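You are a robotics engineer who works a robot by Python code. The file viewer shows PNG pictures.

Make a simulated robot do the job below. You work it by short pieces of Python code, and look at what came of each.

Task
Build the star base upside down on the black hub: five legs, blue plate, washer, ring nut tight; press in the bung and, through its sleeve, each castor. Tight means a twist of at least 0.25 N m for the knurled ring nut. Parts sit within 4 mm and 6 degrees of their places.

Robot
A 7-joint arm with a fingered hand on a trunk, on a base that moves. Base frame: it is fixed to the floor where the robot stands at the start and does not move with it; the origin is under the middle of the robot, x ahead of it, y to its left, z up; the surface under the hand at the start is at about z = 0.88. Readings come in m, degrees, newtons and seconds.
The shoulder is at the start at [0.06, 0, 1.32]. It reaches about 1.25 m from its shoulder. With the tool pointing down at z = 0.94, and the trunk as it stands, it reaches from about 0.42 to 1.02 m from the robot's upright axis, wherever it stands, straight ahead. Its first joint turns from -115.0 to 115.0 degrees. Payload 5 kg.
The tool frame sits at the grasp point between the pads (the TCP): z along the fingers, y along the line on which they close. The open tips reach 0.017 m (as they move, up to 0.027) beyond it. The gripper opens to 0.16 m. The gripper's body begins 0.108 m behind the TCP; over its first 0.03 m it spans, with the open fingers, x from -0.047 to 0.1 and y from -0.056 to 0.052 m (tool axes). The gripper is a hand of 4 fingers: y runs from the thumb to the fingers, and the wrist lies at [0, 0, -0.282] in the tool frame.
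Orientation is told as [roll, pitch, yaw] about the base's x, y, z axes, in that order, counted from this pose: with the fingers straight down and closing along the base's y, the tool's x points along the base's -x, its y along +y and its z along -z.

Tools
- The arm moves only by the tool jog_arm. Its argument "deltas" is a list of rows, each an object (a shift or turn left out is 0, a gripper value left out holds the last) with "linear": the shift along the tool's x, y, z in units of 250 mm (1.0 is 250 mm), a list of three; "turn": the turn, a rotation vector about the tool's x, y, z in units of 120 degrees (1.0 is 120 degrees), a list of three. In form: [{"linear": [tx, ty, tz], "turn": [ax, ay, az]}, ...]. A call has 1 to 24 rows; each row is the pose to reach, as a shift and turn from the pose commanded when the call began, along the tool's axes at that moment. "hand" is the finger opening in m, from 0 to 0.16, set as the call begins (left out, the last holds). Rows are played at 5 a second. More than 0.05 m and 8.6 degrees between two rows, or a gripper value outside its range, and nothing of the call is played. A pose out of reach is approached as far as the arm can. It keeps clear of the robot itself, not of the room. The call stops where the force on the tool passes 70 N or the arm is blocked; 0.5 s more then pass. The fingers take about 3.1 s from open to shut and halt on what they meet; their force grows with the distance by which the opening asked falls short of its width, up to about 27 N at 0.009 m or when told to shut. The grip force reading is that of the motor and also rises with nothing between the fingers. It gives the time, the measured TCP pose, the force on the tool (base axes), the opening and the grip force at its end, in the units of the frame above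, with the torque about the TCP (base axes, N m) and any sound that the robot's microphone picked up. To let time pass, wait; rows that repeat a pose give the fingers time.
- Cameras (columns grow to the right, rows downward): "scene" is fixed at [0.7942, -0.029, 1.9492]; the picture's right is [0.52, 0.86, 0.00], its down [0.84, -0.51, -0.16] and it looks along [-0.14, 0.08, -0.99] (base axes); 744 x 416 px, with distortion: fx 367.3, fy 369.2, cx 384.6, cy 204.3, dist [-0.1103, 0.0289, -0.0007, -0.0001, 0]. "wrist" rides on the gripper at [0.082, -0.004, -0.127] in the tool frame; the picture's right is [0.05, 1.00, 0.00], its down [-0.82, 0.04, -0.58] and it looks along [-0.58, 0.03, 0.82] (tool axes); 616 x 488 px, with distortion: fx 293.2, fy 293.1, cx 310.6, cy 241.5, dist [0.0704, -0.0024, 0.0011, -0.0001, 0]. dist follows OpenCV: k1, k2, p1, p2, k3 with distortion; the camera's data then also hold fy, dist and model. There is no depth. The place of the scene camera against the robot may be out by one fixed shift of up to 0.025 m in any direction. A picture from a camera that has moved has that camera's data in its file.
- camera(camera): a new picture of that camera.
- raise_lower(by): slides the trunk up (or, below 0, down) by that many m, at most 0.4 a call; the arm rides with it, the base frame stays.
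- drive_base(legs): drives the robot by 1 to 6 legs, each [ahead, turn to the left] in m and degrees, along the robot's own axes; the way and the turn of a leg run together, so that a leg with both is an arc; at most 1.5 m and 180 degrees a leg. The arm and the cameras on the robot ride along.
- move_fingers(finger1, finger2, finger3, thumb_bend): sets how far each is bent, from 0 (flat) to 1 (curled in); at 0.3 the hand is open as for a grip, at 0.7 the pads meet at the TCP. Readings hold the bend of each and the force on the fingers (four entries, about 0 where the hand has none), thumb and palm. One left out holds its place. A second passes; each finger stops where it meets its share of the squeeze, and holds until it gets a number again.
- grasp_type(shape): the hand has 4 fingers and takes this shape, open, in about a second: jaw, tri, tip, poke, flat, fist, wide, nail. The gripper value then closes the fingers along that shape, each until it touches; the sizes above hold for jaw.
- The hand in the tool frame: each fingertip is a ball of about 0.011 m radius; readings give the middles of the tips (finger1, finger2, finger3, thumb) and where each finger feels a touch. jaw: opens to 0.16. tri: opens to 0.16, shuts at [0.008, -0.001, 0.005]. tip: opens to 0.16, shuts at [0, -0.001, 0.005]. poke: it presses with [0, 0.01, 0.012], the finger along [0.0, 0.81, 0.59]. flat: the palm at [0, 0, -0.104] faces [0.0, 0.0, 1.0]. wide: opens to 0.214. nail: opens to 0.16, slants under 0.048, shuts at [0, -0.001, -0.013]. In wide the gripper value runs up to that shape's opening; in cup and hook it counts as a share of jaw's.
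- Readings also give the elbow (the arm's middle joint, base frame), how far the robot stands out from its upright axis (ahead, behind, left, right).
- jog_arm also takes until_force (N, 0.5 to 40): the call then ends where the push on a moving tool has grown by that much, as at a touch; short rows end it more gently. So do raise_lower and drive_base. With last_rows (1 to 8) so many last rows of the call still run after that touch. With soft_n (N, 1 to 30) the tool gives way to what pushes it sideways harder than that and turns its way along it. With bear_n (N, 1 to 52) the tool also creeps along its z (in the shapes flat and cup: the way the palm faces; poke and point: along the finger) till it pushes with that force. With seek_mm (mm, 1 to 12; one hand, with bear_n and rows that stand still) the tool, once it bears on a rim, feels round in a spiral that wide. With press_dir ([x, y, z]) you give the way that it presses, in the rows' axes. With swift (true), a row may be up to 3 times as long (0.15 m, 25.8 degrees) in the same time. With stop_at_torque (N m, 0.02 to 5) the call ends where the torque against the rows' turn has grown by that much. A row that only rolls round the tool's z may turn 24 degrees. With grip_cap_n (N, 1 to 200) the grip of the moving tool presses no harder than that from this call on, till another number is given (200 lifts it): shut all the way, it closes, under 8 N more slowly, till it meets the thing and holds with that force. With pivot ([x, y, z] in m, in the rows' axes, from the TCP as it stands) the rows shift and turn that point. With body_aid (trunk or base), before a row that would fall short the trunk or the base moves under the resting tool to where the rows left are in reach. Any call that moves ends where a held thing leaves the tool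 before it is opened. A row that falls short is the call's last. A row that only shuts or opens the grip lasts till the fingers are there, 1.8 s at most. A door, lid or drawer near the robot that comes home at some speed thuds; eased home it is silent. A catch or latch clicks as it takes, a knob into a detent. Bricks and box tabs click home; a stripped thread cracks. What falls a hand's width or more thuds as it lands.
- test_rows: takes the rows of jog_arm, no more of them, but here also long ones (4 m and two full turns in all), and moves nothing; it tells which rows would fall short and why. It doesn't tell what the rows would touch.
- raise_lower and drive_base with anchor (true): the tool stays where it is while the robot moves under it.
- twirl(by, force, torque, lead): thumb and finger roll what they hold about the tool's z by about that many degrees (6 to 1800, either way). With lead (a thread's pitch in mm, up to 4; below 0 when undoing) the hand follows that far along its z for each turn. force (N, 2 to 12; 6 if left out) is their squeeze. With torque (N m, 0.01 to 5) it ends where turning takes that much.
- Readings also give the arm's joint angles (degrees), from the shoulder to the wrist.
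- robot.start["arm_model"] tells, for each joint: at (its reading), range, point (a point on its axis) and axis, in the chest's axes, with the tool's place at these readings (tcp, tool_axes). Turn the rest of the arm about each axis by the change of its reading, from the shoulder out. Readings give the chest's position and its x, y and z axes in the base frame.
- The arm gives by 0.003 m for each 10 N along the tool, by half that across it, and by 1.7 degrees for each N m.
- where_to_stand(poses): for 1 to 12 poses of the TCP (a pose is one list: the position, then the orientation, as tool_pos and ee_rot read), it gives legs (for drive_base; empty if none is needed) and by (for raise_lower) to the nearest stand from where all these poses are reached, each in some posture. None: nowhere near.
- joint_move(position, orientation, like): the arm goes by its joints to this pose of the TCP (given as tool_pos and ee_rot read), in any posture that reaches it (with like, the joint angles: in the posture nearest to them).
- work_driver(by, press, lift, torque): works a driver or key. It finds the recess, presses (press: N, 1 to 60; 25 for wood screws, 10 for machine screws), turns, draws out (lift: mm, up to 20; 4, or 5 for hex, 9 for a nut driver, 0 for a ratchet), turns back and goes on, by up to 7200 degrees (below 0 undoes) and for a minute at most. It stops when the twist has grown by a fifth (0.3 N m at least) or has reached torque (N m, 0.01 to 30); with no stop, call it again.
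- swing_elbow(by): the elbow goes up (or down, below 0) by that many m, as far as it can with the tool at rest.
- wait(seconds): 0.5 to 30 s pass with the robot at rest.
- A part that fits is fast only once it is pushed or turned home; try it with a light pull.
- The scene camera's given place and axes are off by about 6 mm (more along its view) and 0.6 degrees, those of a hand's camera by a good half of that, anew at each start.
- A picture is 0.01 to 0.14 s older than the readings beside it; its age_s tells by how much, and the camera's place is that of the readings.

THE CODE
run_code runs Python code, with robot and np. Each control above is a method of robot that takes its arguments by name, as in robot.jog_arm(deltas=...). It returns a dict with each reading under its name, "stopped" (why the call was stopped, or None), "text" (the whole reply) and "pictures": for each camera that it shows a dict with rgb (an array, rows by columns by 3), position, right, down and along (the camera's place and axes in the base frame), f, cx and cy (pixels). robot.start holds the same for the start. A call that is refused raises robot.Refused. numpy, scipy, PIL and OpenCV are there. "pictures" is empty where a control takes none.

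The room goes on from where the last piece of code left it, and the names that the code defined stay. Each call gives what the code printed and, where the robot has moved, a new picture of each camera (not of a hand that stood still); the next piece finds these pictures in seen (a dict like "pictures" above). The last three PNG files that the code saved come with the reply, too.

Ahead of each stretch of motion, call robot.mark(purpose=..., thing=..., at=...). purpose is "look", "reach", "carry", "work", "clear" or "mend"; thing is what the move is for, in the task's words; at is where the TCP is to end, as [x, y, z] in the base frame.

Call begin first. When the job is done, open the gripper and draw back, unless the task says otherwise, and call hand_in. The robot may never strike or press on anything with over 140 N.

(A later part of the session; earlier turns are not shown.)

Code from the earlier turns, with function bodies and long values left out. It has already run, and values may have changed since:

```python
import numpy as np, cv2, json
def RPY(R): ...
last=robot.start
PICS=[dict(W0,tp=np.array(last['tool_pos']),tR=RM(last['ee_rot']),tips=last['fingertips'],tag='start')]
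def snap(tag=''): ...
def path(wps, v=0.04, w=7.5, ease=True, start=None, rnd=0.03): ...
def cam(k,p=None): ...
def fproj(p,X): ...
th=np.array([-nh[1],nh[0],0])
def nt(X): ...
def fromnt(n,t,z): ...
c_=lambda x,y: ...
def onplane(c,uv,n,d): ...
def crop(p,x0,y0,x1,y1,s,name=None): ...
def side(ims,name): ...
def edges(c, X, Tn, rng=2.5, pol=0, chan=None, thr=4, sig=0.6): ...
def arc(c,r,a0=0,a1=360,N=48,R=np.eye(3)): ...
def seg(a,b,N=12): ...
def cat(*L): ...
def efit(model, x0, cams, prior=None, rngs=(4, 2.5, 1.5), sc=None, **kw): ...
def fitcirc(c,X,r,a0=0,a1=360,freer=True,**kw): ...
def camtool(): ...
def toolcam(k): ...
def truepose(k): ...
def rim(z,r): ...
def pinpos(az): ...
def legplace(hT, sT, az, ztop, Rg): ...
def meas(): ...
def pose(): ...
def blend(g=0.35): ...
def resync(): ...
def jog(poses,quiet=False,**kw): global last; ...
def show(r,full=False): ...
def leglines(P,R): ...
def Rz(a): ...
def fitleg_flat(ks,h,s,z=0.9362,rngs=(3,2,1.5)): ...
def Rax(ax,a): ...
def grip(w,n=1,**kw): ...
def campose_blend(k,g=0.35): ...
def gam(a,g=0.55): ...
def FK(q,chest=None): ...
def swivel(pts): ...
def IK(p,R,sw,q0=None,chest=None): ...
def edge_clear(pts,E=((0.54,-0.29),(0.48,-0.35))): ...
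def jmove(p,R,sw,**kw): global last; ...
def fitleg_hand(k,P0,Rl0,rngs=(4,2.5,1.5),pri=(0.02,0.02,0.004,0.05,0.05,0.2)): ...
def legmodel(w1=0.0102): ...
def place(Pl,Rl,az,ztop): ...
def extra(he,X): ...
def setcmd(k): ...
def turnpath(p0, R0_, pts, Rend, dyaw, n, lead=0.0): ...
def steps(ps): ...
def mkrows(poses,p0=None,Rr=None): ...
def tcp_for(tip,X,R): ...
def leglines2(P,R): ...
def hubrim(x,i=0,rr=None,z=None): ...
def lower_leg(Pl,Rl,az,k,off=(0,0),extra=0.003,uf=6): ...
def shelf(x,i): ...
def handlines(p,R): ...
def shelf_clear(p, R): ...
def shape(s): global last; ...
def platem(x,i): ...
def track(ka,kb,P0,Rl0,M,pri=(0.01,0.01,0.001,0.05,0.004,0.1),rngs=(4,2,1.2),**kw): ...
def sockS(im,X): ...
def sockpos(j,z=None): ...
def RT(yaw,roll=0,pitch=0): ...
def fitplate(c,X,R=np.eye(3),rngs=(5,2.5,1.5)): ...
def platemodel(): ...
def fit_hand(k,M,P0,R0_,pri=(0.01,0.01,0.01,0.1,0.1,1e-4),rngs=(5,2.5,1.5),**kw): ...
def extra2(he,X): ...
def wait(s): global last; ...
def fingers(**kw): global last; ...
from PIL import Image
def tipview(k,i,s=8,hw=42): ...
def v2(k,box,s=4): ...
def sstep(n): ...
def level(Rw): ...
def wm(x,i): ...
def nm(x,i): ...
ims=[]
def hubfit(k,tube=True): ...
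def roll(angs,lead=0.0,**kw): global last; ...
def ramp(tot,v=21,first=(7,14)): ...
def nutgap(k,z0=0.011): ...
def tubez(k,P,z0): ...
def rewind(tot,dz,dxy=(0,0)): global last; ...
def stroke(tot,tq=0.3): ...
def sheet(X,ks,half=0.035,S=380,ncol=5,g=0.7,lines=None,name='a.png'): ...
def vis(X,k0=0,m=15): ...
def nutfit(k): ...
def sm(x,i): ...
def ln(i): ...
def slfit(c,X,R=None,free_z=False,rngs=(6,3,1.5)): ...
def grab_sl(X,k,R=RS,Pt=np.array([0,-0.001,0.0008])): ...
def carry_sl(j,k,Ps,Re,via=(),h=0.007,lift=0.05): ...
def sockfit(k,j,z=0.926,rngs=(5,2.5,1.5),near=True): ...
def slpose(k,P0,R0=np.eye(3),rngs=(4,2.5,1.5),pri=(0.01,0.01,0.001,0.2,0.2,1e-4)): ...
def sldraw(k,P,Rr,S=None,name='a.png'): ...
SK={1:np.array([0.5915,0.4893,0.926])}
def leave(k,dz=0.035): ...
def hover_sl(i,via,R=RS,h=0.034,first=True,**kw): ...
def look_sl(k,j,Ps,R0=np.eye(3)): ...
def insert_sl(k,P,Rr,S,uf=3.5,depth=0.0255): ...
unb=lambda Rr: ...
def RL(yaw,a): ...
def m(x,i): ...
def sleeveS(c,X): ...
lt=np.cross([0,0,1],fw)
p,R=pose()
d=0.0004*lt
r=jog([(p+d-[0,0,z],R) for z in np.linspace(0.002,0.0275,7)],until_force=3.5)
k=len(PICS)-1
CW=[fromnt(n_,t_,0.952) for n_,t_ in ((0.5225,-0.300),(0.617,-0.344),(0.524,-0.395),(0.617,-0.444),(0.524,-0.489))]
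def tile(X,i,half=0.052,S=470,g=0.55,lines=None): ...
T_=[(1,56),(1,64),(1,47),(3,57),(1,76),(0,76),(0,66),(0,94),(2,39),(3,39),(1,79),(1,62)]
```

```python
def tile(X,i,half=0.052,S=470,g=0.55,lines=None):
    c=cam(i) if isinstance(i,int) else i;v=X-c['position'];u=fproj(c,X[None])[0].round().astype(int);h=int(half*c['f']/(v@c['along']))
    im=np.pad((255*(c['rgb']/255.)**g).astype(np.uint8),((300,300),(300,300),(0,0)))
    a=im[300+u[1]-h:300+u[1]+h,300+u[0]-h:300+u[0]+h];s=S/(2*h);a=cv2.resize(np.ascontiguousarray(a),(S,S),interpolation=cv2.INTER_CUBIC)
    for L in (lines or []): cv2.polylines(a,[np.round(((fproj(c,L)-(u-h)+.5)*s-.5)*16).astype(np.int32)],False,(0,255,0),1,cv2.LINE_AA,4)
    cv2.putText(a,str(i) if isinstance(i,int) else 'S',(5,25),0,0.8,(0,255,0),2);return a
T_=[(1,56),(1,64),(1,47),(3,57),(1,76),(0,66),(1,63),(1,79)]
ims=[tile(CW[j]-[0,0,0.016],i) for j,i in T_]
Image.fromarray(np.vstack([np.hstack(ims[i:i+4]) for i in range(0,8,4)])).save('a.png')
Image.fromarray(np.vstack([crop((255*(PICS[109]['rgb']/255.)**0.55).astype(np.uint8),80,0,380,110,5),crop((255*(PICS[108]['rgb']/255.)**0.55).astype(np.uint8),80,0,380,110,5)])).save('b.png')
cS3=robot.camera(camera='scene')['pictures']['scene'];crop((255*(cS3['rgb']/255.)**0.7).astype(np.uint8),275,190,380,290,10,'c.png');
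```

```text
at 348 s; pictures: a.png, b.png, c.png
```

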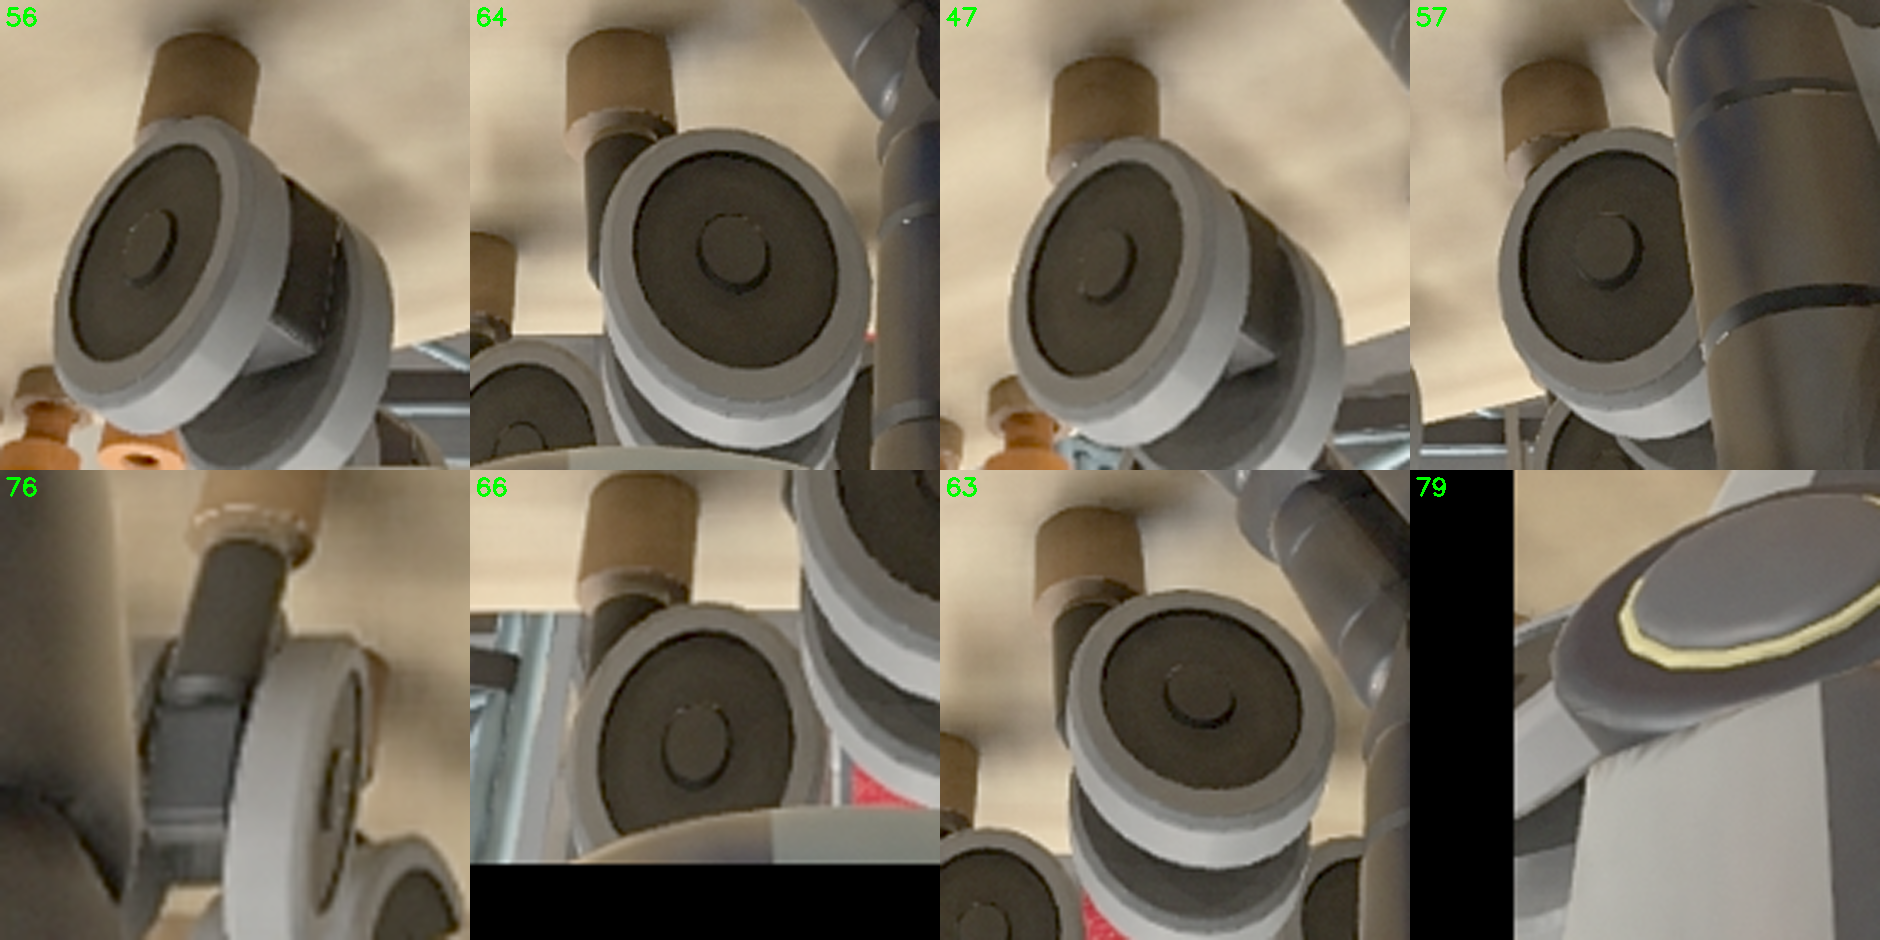

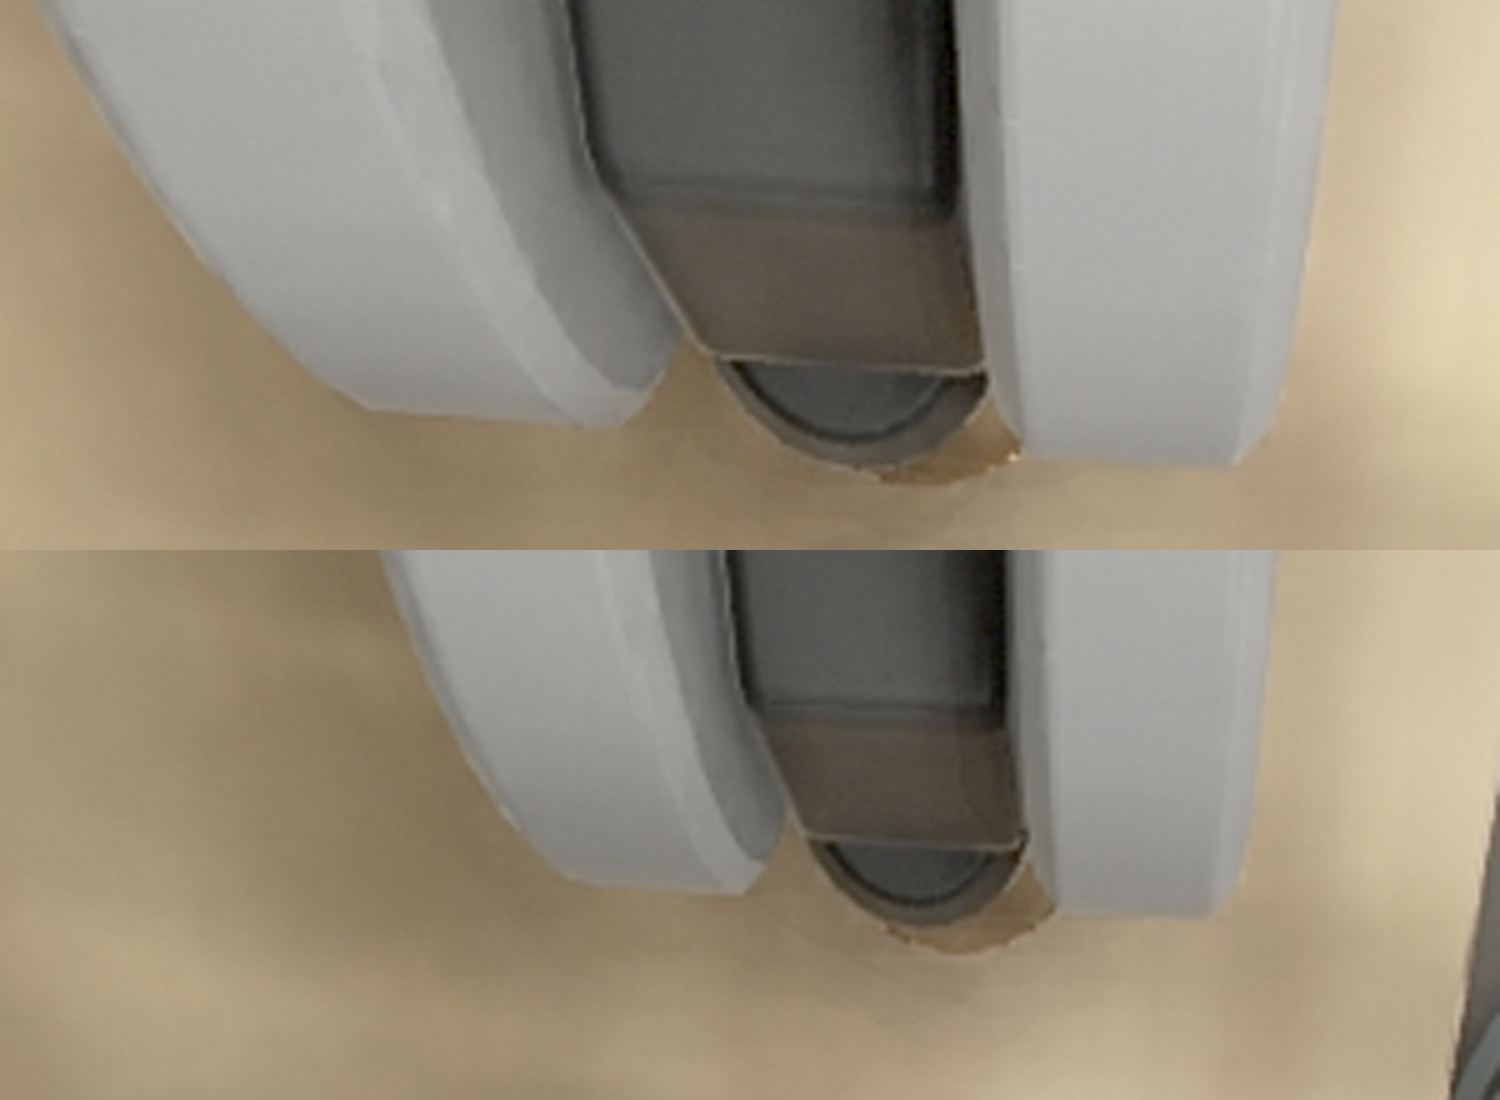

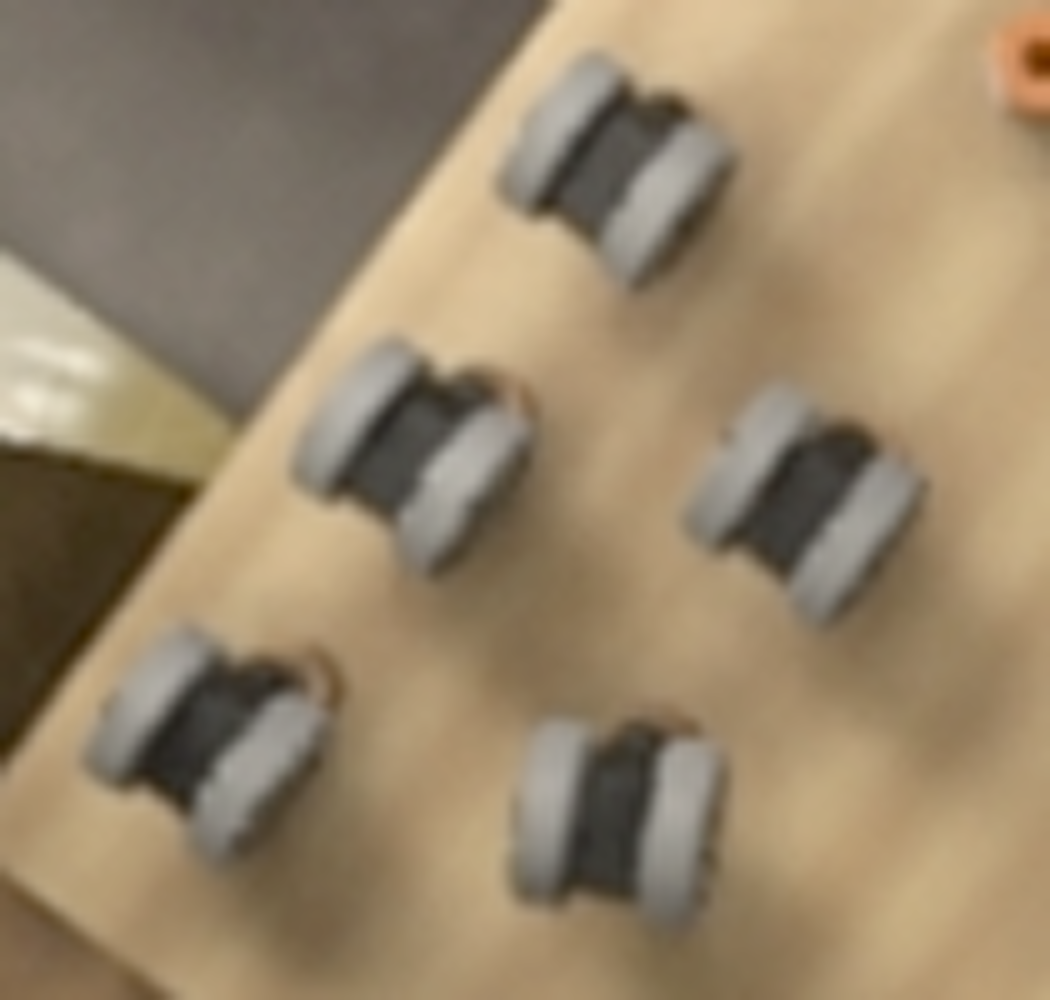

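```python
cS3=cam('S',cS3) if 'cal' not in cS3 else cS3
# castor frame: origin at wheel centre, u (x) from the wheels towards the stem, v (y) axle, w (z) up
def ydisc(y,r,a0=0,a1=360,N=36):
    t=np.radians(np.linspace(a0,a1,N,endpoint=(a1-a0)<360));return np.stack([r*np.cos(t),y+0*t,r*np.sin(t)],1),np.stack([-np.sin(t),0*t,np.cos(t)],1)
def tf(M,P,R): return P+M[0]@R.T,M[1]@R.T
ks=[47,56,63,64,66];cams=[cam(i) for i in ks]
def m(x,i):
    R=Rz(113.5+np.degrees(x[3]));P=x[:3]+np.r_[x[5+3*i:8+3*i]]
    return tf(cat(ydisc(0,x[4]),ydisc(0,0.0062,N=10)),P,R)
F0=fromnt(0.617+0.0235,-0.344,0.952)
x,e,n=efit(m,np.r_[F0,0,0.0185,np.zeros(15)],cams,prior=[.01,.01,.01,.1,.01]+[0.0008]*15,rngs=(4,3,2,1.5),sc=[1e-3]*3+[1e-2]+[1e-3]*16);print(nt(x[:3]),np.degrees(x[3]),x[4],e,n,x[5:].round(4))
xc=x.copy()
def mc(y,i):
    o=xc[5+3*i:8+3*i];c=cams[i];d=c['position']-np.r_[y[:2],0.9];az=np.degrees(np.arctan2(d[1],d[0]));s=np.array([-np.sin(np.radians(az)),np.cos(np.radians(az)),0]);C=np.r_[y[:2],0]+o
    return cat(arc(C+[0,0,0.8925],y[2],az-70,az+70,N=14),seg(C+s*y[2]+[0,0,0.895],C+s*y[2]+[0,0,0.908],8),seg(C-s*y[2]+[0,0,0.895],C-s*y[2]+[0,0,0.908],8))
y,e,n=efit(mc,np.r_[fromnt(0.617,-0.326,0)[:2],0.0115],cams,rngs=(5,3,2,1.5));print('cup',nt(np.r_[y[:2],0]),y[2],e,n);yc=y.copy()
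ims=[]
for i,kk in enumerate(ks):
    o=xc[5+3*i:8+3*i];R=Rz(113.5+np.degrees(xc[3]));P=xc[:3]+o;C=np.r_[yc[:2],0]+o
    L=[tf(ydisc(0,xc[4]),P,R)[0],tf(ydisc(0.0015,0.025),P,R)[0],tf(ydisc(0.0115,0.025),P,R)[0],tf(ydisc(0.0365,0.025),P,R)[0],arc(C+[0,0,0.8925],yc[2])[0],arc(C+[0,0,0.9125],yc[2])[0],arc(C+[0,0,0.917],0.0085)[0],arc(C+[0,0,0.943],0.0085)[0]]
    ims.append(tile(CW[1]-[0,0,0.016],kk,S=620,lines=L))
ims.append(tile(CW[1]-[0,0,0.02],76,S=620,lines=L))
Image.fromarray(np.vstack([np.hstack(ims[:3]),np.hstack(ims[3:])])).save('a.png')
```

```text
[ 0.6426 -0.3451  0.9504] 0.4246929271109916 0.018820814779785595 0.11917715062273582 [42, 43, 41, 45, 44] [-0.0001  0.0013  0.0011  0.0012  0.0001 -0.0014  0.001   0.0001 -0.0005 -0.0008 -0.001  -0.     -0.     -0.0006  0.0004]
cup [ 0.6173 -0.3257  0.    ] 0.013352491942874653 0.13119698747558992 [30, 30, 28, 29, 28]
at 348 s; pictures: a.png
```

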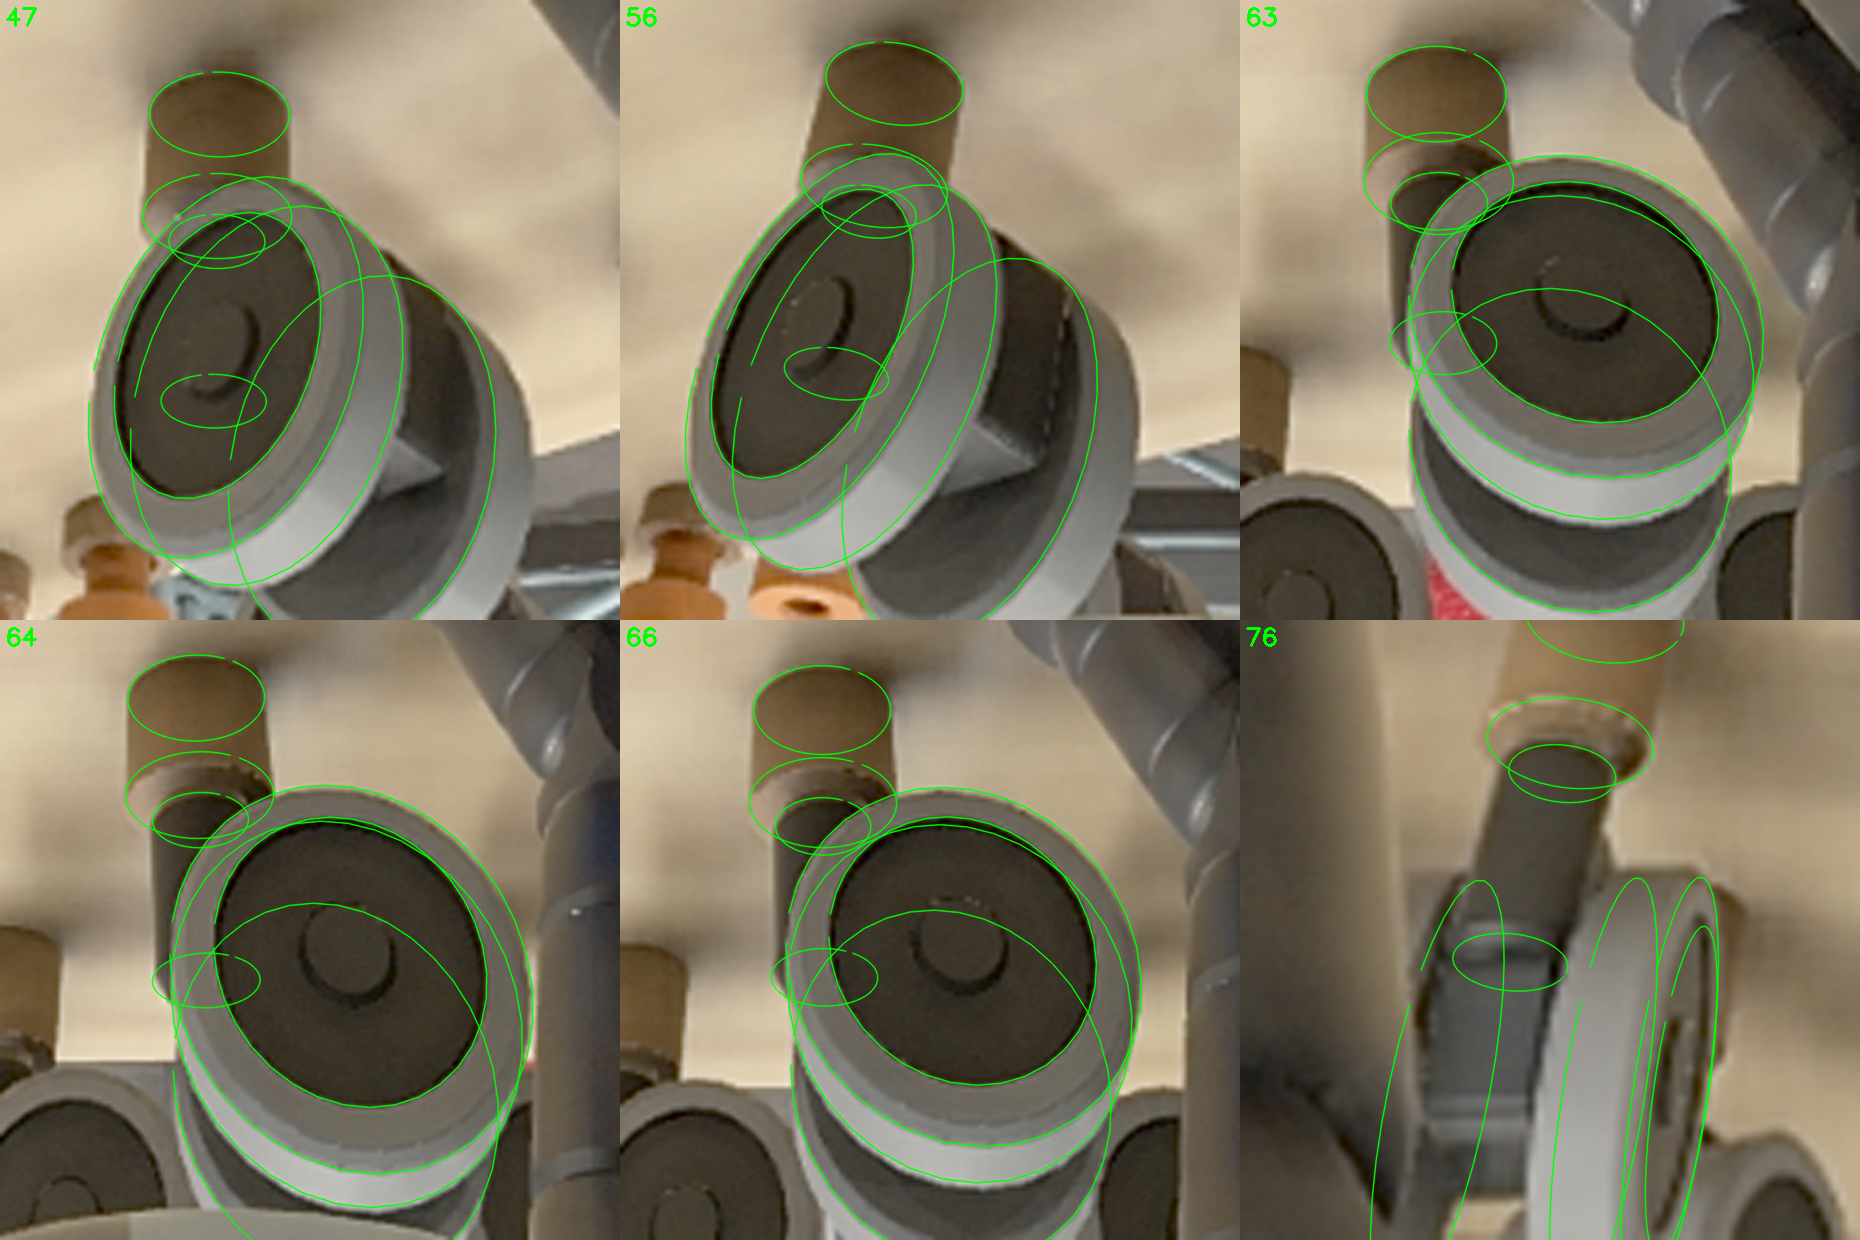

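```python
q=np.array(last['joint angles']);q0=np.array([-10,60,-30,110,40,40,-60.])
for j,yw,a in ((1,293.5,0),(3,320,0),(4,293.5,0),(0,293.5,40),(2,293.5,0)):
    for sw in (45,25,10,-10):
        qq,e=IK(CW[j]+[0,0,0.012],RL(yw,a),sw,q0=q0);pts=FK(qq)[2];print('C%d'%(j+1),sw,qq.round(0),round(e,2),'elbow',pts[3].round(2),edge_clear(pts))
for yw in (360,372,383.5,395):
    print(yw,[[round(shelf_clear(np.r_[SK[4][:2],z]-0.005*RT(yw)[:,0],RL(yw,a)),3) for z in (0.975,0.99,1.01,1.03)] for a in (0,10)])
for yw in (335,350,365,380):
    print(yw,[[round(shelf_clear(np.r_[SK[0][:2],z]-0.005*RT(yw)[:,0],RL(yw,a)),3) for z in (0.975,0.99,1.01,1.03)] for a in (40,45)])
```

```text
C2 45 [-32.  63. -52. 106.  67.  50. -79.] 0.0 elbow [0.47 0.21 1.53] [0.274, 0.358]
C2 25 [-18.  52. -32. 106.  46.  36. -66.] 0.0 elbow [0.46 0.11 1.6 ] [0.274, 0.358]
C2 10 [ -4.  48. -13. 106.  21.  29. -47.] 0.0 elbow [0.46 0.02 1.63] [0.263, 0.34]
C2 -10 [ 17.  48.  13. 106. -21.  29. -13.] 0.0 elbow [ 0.44 -0.1   1.63] [0.197, 0.249]
C4 45 [ -21.   65.  -51.   96.   63.   52. -107.] 0.0 elbow [0.51 0.13 1.51] [0.239, 0.323]
C4 25 [ -8.  55. -31.  96.  41.  40. -94.] 0.0 elbow [0.49 0.04 1.58] [0.227, 0.312]
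C4 10 [  4.  51. -13.  96.  18.  34. -77.] 0.0 elbow [ 0.48 -0.04  1.6 ] [0.201, 0.281]
C4 -10 [ 22.  51.  13.  96. -18.  34. -50.] 0.0 elbow [ 0.45 -0.15  1.6 ] [0.136, 0.198]
C5 45 [-16.  63. -52. 103.  66.  50. -93.] 0.0 elbow [0.51 0.09 1.53] [0.144, 0.225]
C5 25 [ -2.  53. -32. 103.  44.  37. -80.] 0.0 elbow [ 0.48 -0.01  1.6 ] [0.137, 0.221]
C5 10 [ 11.  49. -13. 103.  20.  30. -61.] 0.0 elbow [ 0.45 -0.09  1.62] [0.118, 0.202]
C5 -10 [ 31.  49.  13. 103. -20.  30. -29.] 0.0 elbow [ 0.41 -0.2   1.62] [0.07, 0.138]
C1 45 [-55.  64. -49. 128.  57.   3. -54.] 0.0 elbow [0.35 0.36 1.52] [0.39, 0.452]
C1 25 [-40.  52. -31. 128. -87.  16.  83.] 0.0 elbow [0.4  0.25 1.6 ] [0.39, 0.452]
C1 10 [-24.  48. -13. 128. -93.  30.  83.] 0.0 elbow [0.43 0.15 1.63] [0.39, 0.452]
C1 -10 [ -0.  48.  13. 128. -98.  48.  81.] 0.0 elbow [0.46 0.01 1.63] [0.313, 0.362]
C3 45 [-26.  61. -53. 113.  71.  48. -94.] 0.0 elbow [0.48 0.16 1.54] [0.168, 0.252]
C3 25 [-12.  50. -33. 113.  51.  33. -81.] 0.0 elbow [0.46 0.06 1.62] [0.168, 0.252]
C3 10 [  3.  45. -14. 113.  24.  25. -59.] 0.0 elbow [ 0.44 -0.03  1.65] [0.168, 0.25]
C3 -10 [ 26.  45.  14. 113. -24.  25. -17.] 0.0 elbow [ 0.41 -0.16  1.65] [0.134, 0.192]
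360 [[0.005, 0.005, 0.008, 0.002], [0.023, 0.023, 0.016, 0.012]]
372 [[0.013, 0.013, 0.016, 0.014], [0.032, 0.032, 0.028, 0.025]]
383.5 [[0.023, 0.023, 0.027, 0.028], [0.042, 0.042, 0.041, 0.039]]
395 [[0.012, 0.012, 0.019, 0.036], [0.031, 0.031, 0.038, 0.049]]
335 [[0.017, 0.017, 0.027, 0.041], [0.027, 0.027, 0.032, 0.046]]
350 [[0.018, 0.018, 0.028, 0.044], [0.028, 0.028, 0.033, 0.047]]
365 [[0.02, 0.02, 0.029, 0.041], [0.03, 0.029, 0.034, 0.046]]
380 [[0.021, 0.021, 0.03, 0.02], [0.031, 0.031, 0.036, 0.026]]
at 348 s; pictures: none, as the robot has not moved
```

```python
def jpath(qa,qb,n=12):
    out=[]
    for s in np.linspace(0,1,n):
        p_,R_,pts,_=FK(qa+(qb-qa)*s);low=min((p_+R_@np.array(v))[2] for v in([0,0,0.019],[0.03,0.125,0],[-0.03,0.125,0],[0.1,0,-0.11]))
        out.append((tuple(float(a) for a in p_.round(2)),round(float(low),3),round(shelf_clear(p_,R_),3),edge_clear(pts)[0]))
    return out
CW[1]=fromnt(0.6175,-0.3451,0.9504);RC=RT(293.5)
setcmd(121);p,R=pose()
pr=np.array([0.79,0.385,1.03]);Rr_=RL(35,25)
ps=[(p,R)]+path([(p-R[:,2]*0.035+[0,0,0.012],R),(pr,Rr_)],v=0.03,w=6,rnd=0.02);print(len(ps),[round(shelf_clear(*a),3) for a in ps])
qa,e=IK(pr,Rr_,25);ph=CW[1]+0.013*th+[0,0,0.065];qb,e2=IK(ph,RC,35,q0=q0);print(qa.round(),e,qb.round(),e2)
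for a in jpath(qa,qb): print(a)
```

```text
8 [0.05, 0.048, 0.048, 0.054, 0.058, 0.063, 0.064, 0.066]
[-29.  47.  -3. 102.  92.   5. 172.] 20.99072116164571 [-29.  53. -46. 107.  54.  45. -71.] 1.1102230246251565e-13
((0.79, 0.38, 1.03), 1.009, 0.077, 0.495)
((0.79, 0.35, 1.02), 0.975, 0.059, 0.493)
((0.8, 0.31, 1.01), 0.952, 0.053, 0.489)
((0.8, 0.27, 1.0), 0.942, 0.062, 0.48)
((0.8, 0.23, 0.99), 0.941, 0.077, 0.465)
((0.79, 0.19, 0.99), 0.946, 0.106, 0.444)
((0.78, 0.15, 0.99), 0.959, 0.117, 0.42)
((0.77, 0.11, 0.99), 0.97, 0.136, 0.393)
((0.76, 0.06, 0.99), 0.972, 0.16, 0.365)
((0.74, 0.02, 1.0), 0.977, 0.19, 0.336)
((0.72, -0.02, 1.0), 0.985, 0.218, 0.308)
((0.7, -0.06, 1.02), 0.996, 0.26, 0.281)
at 348 s; pictures: none, as the robot has not moved
```

```python
pr=np.array([0.785,0.385,1.05])
ps=[(p,R)]+path([(p-R[:,2]*0.035+[0,0,0.012],R),(pr,R)],v=0.032,w=6,rnd=0.02);print(len(ps),[round(shelf_clear(*a),3) for a in ps])
qa,e=IK(pr,R,15);ph=CW[1]+0.013*th+[0,0,0.075];qb,e2=IK(ph,RC,35,q0=q0);print(qa.round(),e,qb.round(),e2)
for a in jpath(qa,qb): print(a)
```

```text
7 [0.05, 0.048, 0.05, 0.067, 0.081, 0.092, 0.099]
[-45.  47. -21. 107. 151.  14. 136.] 4.440892098500626e-13 [-29.  52. -47. 107.  53.  46. -70.] 3.3306690738754696e-13
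((0.79, 0.39, 1.05), 1.033, 0.099, 0.581)
((0.8, 0.36, 1.05), 1.001, 0.079, 0.562)
((0.81, 0.32, 1.05), 0.978, 0.07, 0.539)
((0.82, 0.29, 1.05), 0.969, 0.07, 0.514)
((0.82, 0.26, 1.05), 0.969, 0.073, 0.487)
((0.82, 0.22, 1.04), 0.972, 0.086, 0.459)
((0.81, 0.18, 1.03), 0.987, 0.119, 0.429)
((0.8, 0.14, 1.03), 1.006, 0.136, 0.399)
((0.78, 0.09, 1.02), 1.005, 0.153, 0.369)
((0.76, 0.05, 1.02), 1.001, 0.171, 0.339)
((0.73, -0.01, 1.02), 1.002, 0.206, 0.31)
((0.7, -0.06, 1.03), 1.006, 0.26, 0.281)
at 348 s; pictures: none, as the robot has not moved
```

```python
pr=np.array([0.775,0.38,1.09])
ps=[(p,R)]+path([(p-R[:,2]*0.035+[0,0,0.012],R),(pr,R)],v=0.036,w=6,rnd=0.02);print(len(ps),[round(shelf_clear(*a),3) for a in ps])
robot.mark(purpose='clear',thing='sleeve',at=[float(a) for a in pr])
r=jog(ps,hand=0.068)
qa=np.array(r['joint angles']);ph=CW[1]+0.013*th+[0,0,0.075];qb,e2=IK(ph,RC,35,q0=q0)
J=jpath(qa,qb,16)
for a in J: print(a)
if not r['stopped'] and min(a[1] for a in J)>0.99 and min(a[2] for a in J)>0.05:
    robot.mark(purpose='reach',thing='castor',at=[float(a) for a in ph-[0,0,0.062]])
    r=robot.joint_move(position=[float(a) for a in ph],orientation=[float(a) for a in RPY(RC)],like=[float(a) for a in qb]);last=r;resync();show(r)
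    snap('over C2');k=len(PICS)-1
    crop((255*(PICS[k]['rgb']/255.)**0.6).astype(np.uint8),230,80,390,230,7,'a.png');
```

```text
8 [0.05, 0.048, 0.051, 0.067, 0.079, 0.094, 0.112, 0.123]
t=351.4 tool_pos=[0.7756, 0.3811, 1.0885] ee_rot=[2.2, -40.1, 20.6] wrist_force=[0.1, -0.2, -0.7] wrist_torque=[0.01, 0.01, 0.02] width=0.0674 grip_force=0.1 finger forces=[0.1, 0.0, 0.0, 0.1, 0.1, 0.0] STOP: None
   ['joint angles: [-44.9, 42.0, -20.2, 109.0, 144.9, 11.7, 140.0]', "joints allow a turn about the tool's z of: [50.0, -320.0]", 'stops so far: 1']
   err mm [ 0.6  1.1 -1.5]
((0.78, 0.38, 1.09), 1.073, 0.122, 0.568)
((0.79, 0.36, 1.09), 1.046, 0.107, 0.556)
((0.8, 0.34, 1.09), 1.022, 0.099, 0.542)
((0.81, 0.31, 1.08), 1.005, 0.096, 0.526)
((0.82, 0.29, 1.08), 0.996, 0.094, 0.509)
((0.82, 0.27, 1.07), 0.995, 0.093, 0.49)
((0.82, 0.24, 1.06), 0.99, 0.094, 0.471)
((0.81, 0.21, 1.06), 0.993, 0.102, 0.45)
((0.81, 0.18, 1.05), 1.001, 0.121, 0.429)
((0.8, 0.15, 1.04), 1.012, 0.142, 0.408)
((0.79, 0.12, 1.04), 1.02, 0.149, 0.386)
((0.78, 0.09, 1.03), 1.013, 0.158, 0.365)
((0.76, 0.05, 1.03), 1.009, 0.169, 0.344)
((0.74, 0.02, 1.02), 1.005, 0.189, 0.322)
((0.72, -0.02, 1.02), 1.005, 0.22, 0.302)
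((0.7, -0.06, 1.03), 1.006, 0.26, 0.281)
at 351 s; pictures: scene, wrist
```

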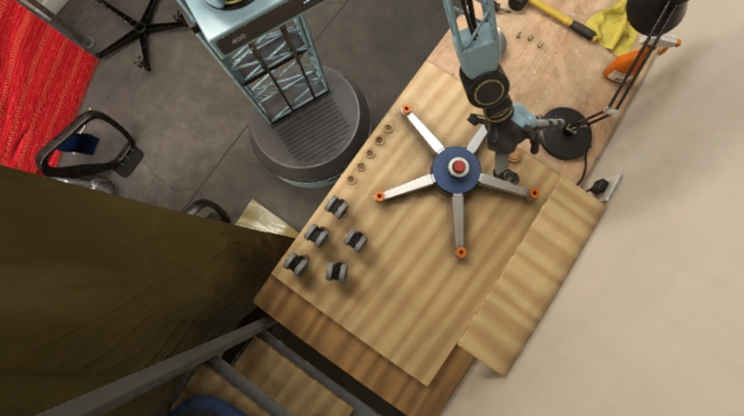

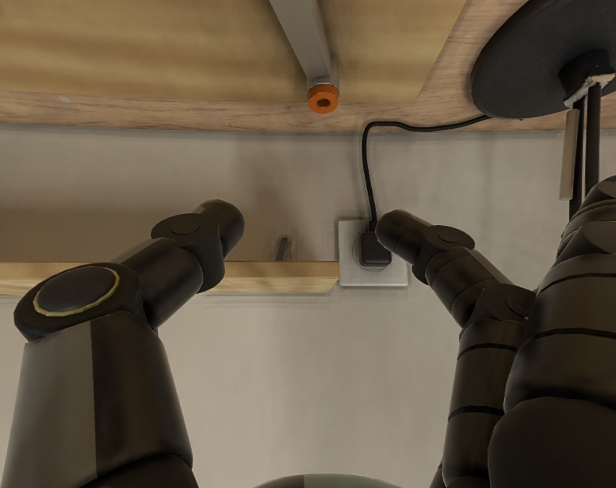

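```python
ph=CW[1]+0.013*th+[0,0,0.08];qb,e2=IK(ph,RC,35,q0=q0)
robot.mark(purpose='reach',thing='castor',at=[float(a) for a in ph-[0,0,0.067]])
r=robot.joint_move(position=[float(a) for a in ph],orientation=[float(a) for a in RPY(RC)],like=[float(a) for a in qb]);last=r;resync();show(r)
snap('over C2');k=len(PICS)-1
crop((255*(PICS[k]['rgb']/255.)**0.6).astype(np.uint8),230,80,390,230,7,'a.png');
```

```text
t=358.6 tool_pos=[0.6967, -0.058, 1.0304] ee_rot=[0.1, -0.1, -66.4] wrist_force=[-0.1, 0.8, 0.4] wrist_torque=[-0.03, 0.0, 0.01] width=0.0674 grip_force=0.1 finger forces=[0.1, 0.0, 0.1, 0.1, 0.0, 0.0] STOP: None
   ['joint angles: [-27.2, 49.7, -43.8, 107.1, 49.1, 44.2, -67.8]', 'stops so far: 1']
pic 122 over C2
at 359 s; pictures: scene, wrist, a.png
```

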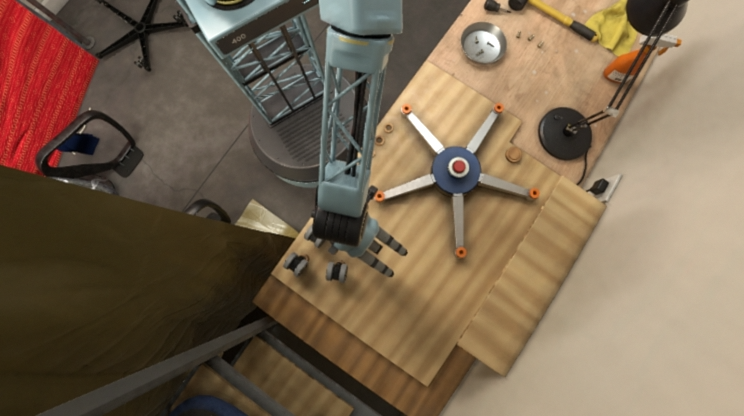

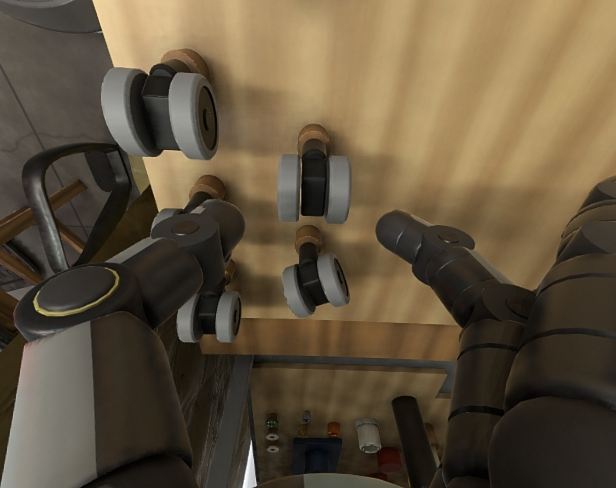

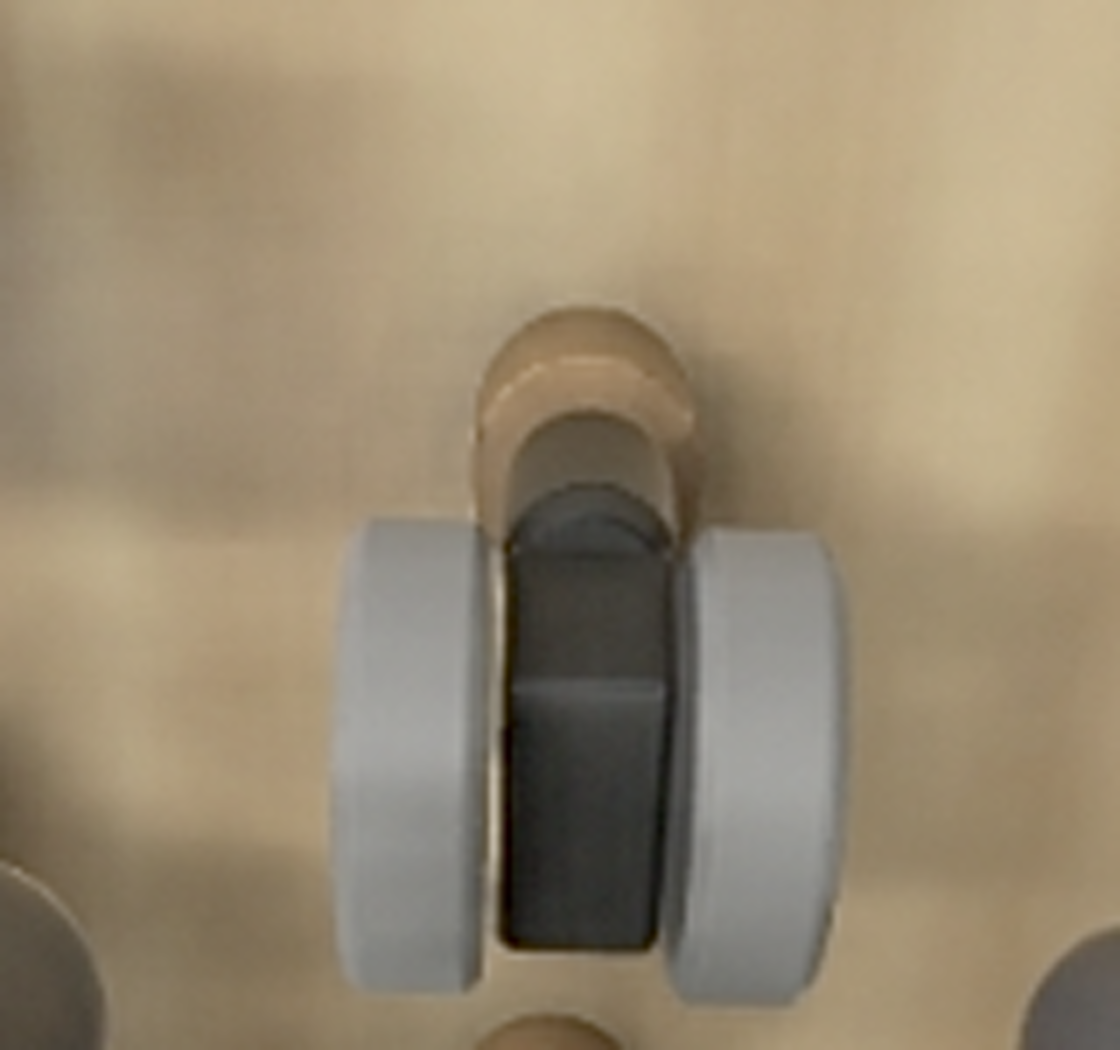

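```python
import inspect
c=cam(122)
im=(255*(c['rgb']/255.)**0.6).astype(np.uint8)
Image.fromarray(cv2.resize(im,None,fx=2,fy=2,interpolation=cv2.INTER_CUBIC)).save('a.png')
crop(im,250,110,380,250,8,'b.png');
s=robot.camera(camera='scene'); Sp=s['pictures']['scene']
Image.fromarray(cv2.resize(Sp['rgb'],None,fx=2,fy=2,interpolation=cv2.INTER_CUBIC)).save('c.png')
```

```text
at 359 s; pictures: a.png, b.png, c.png
```

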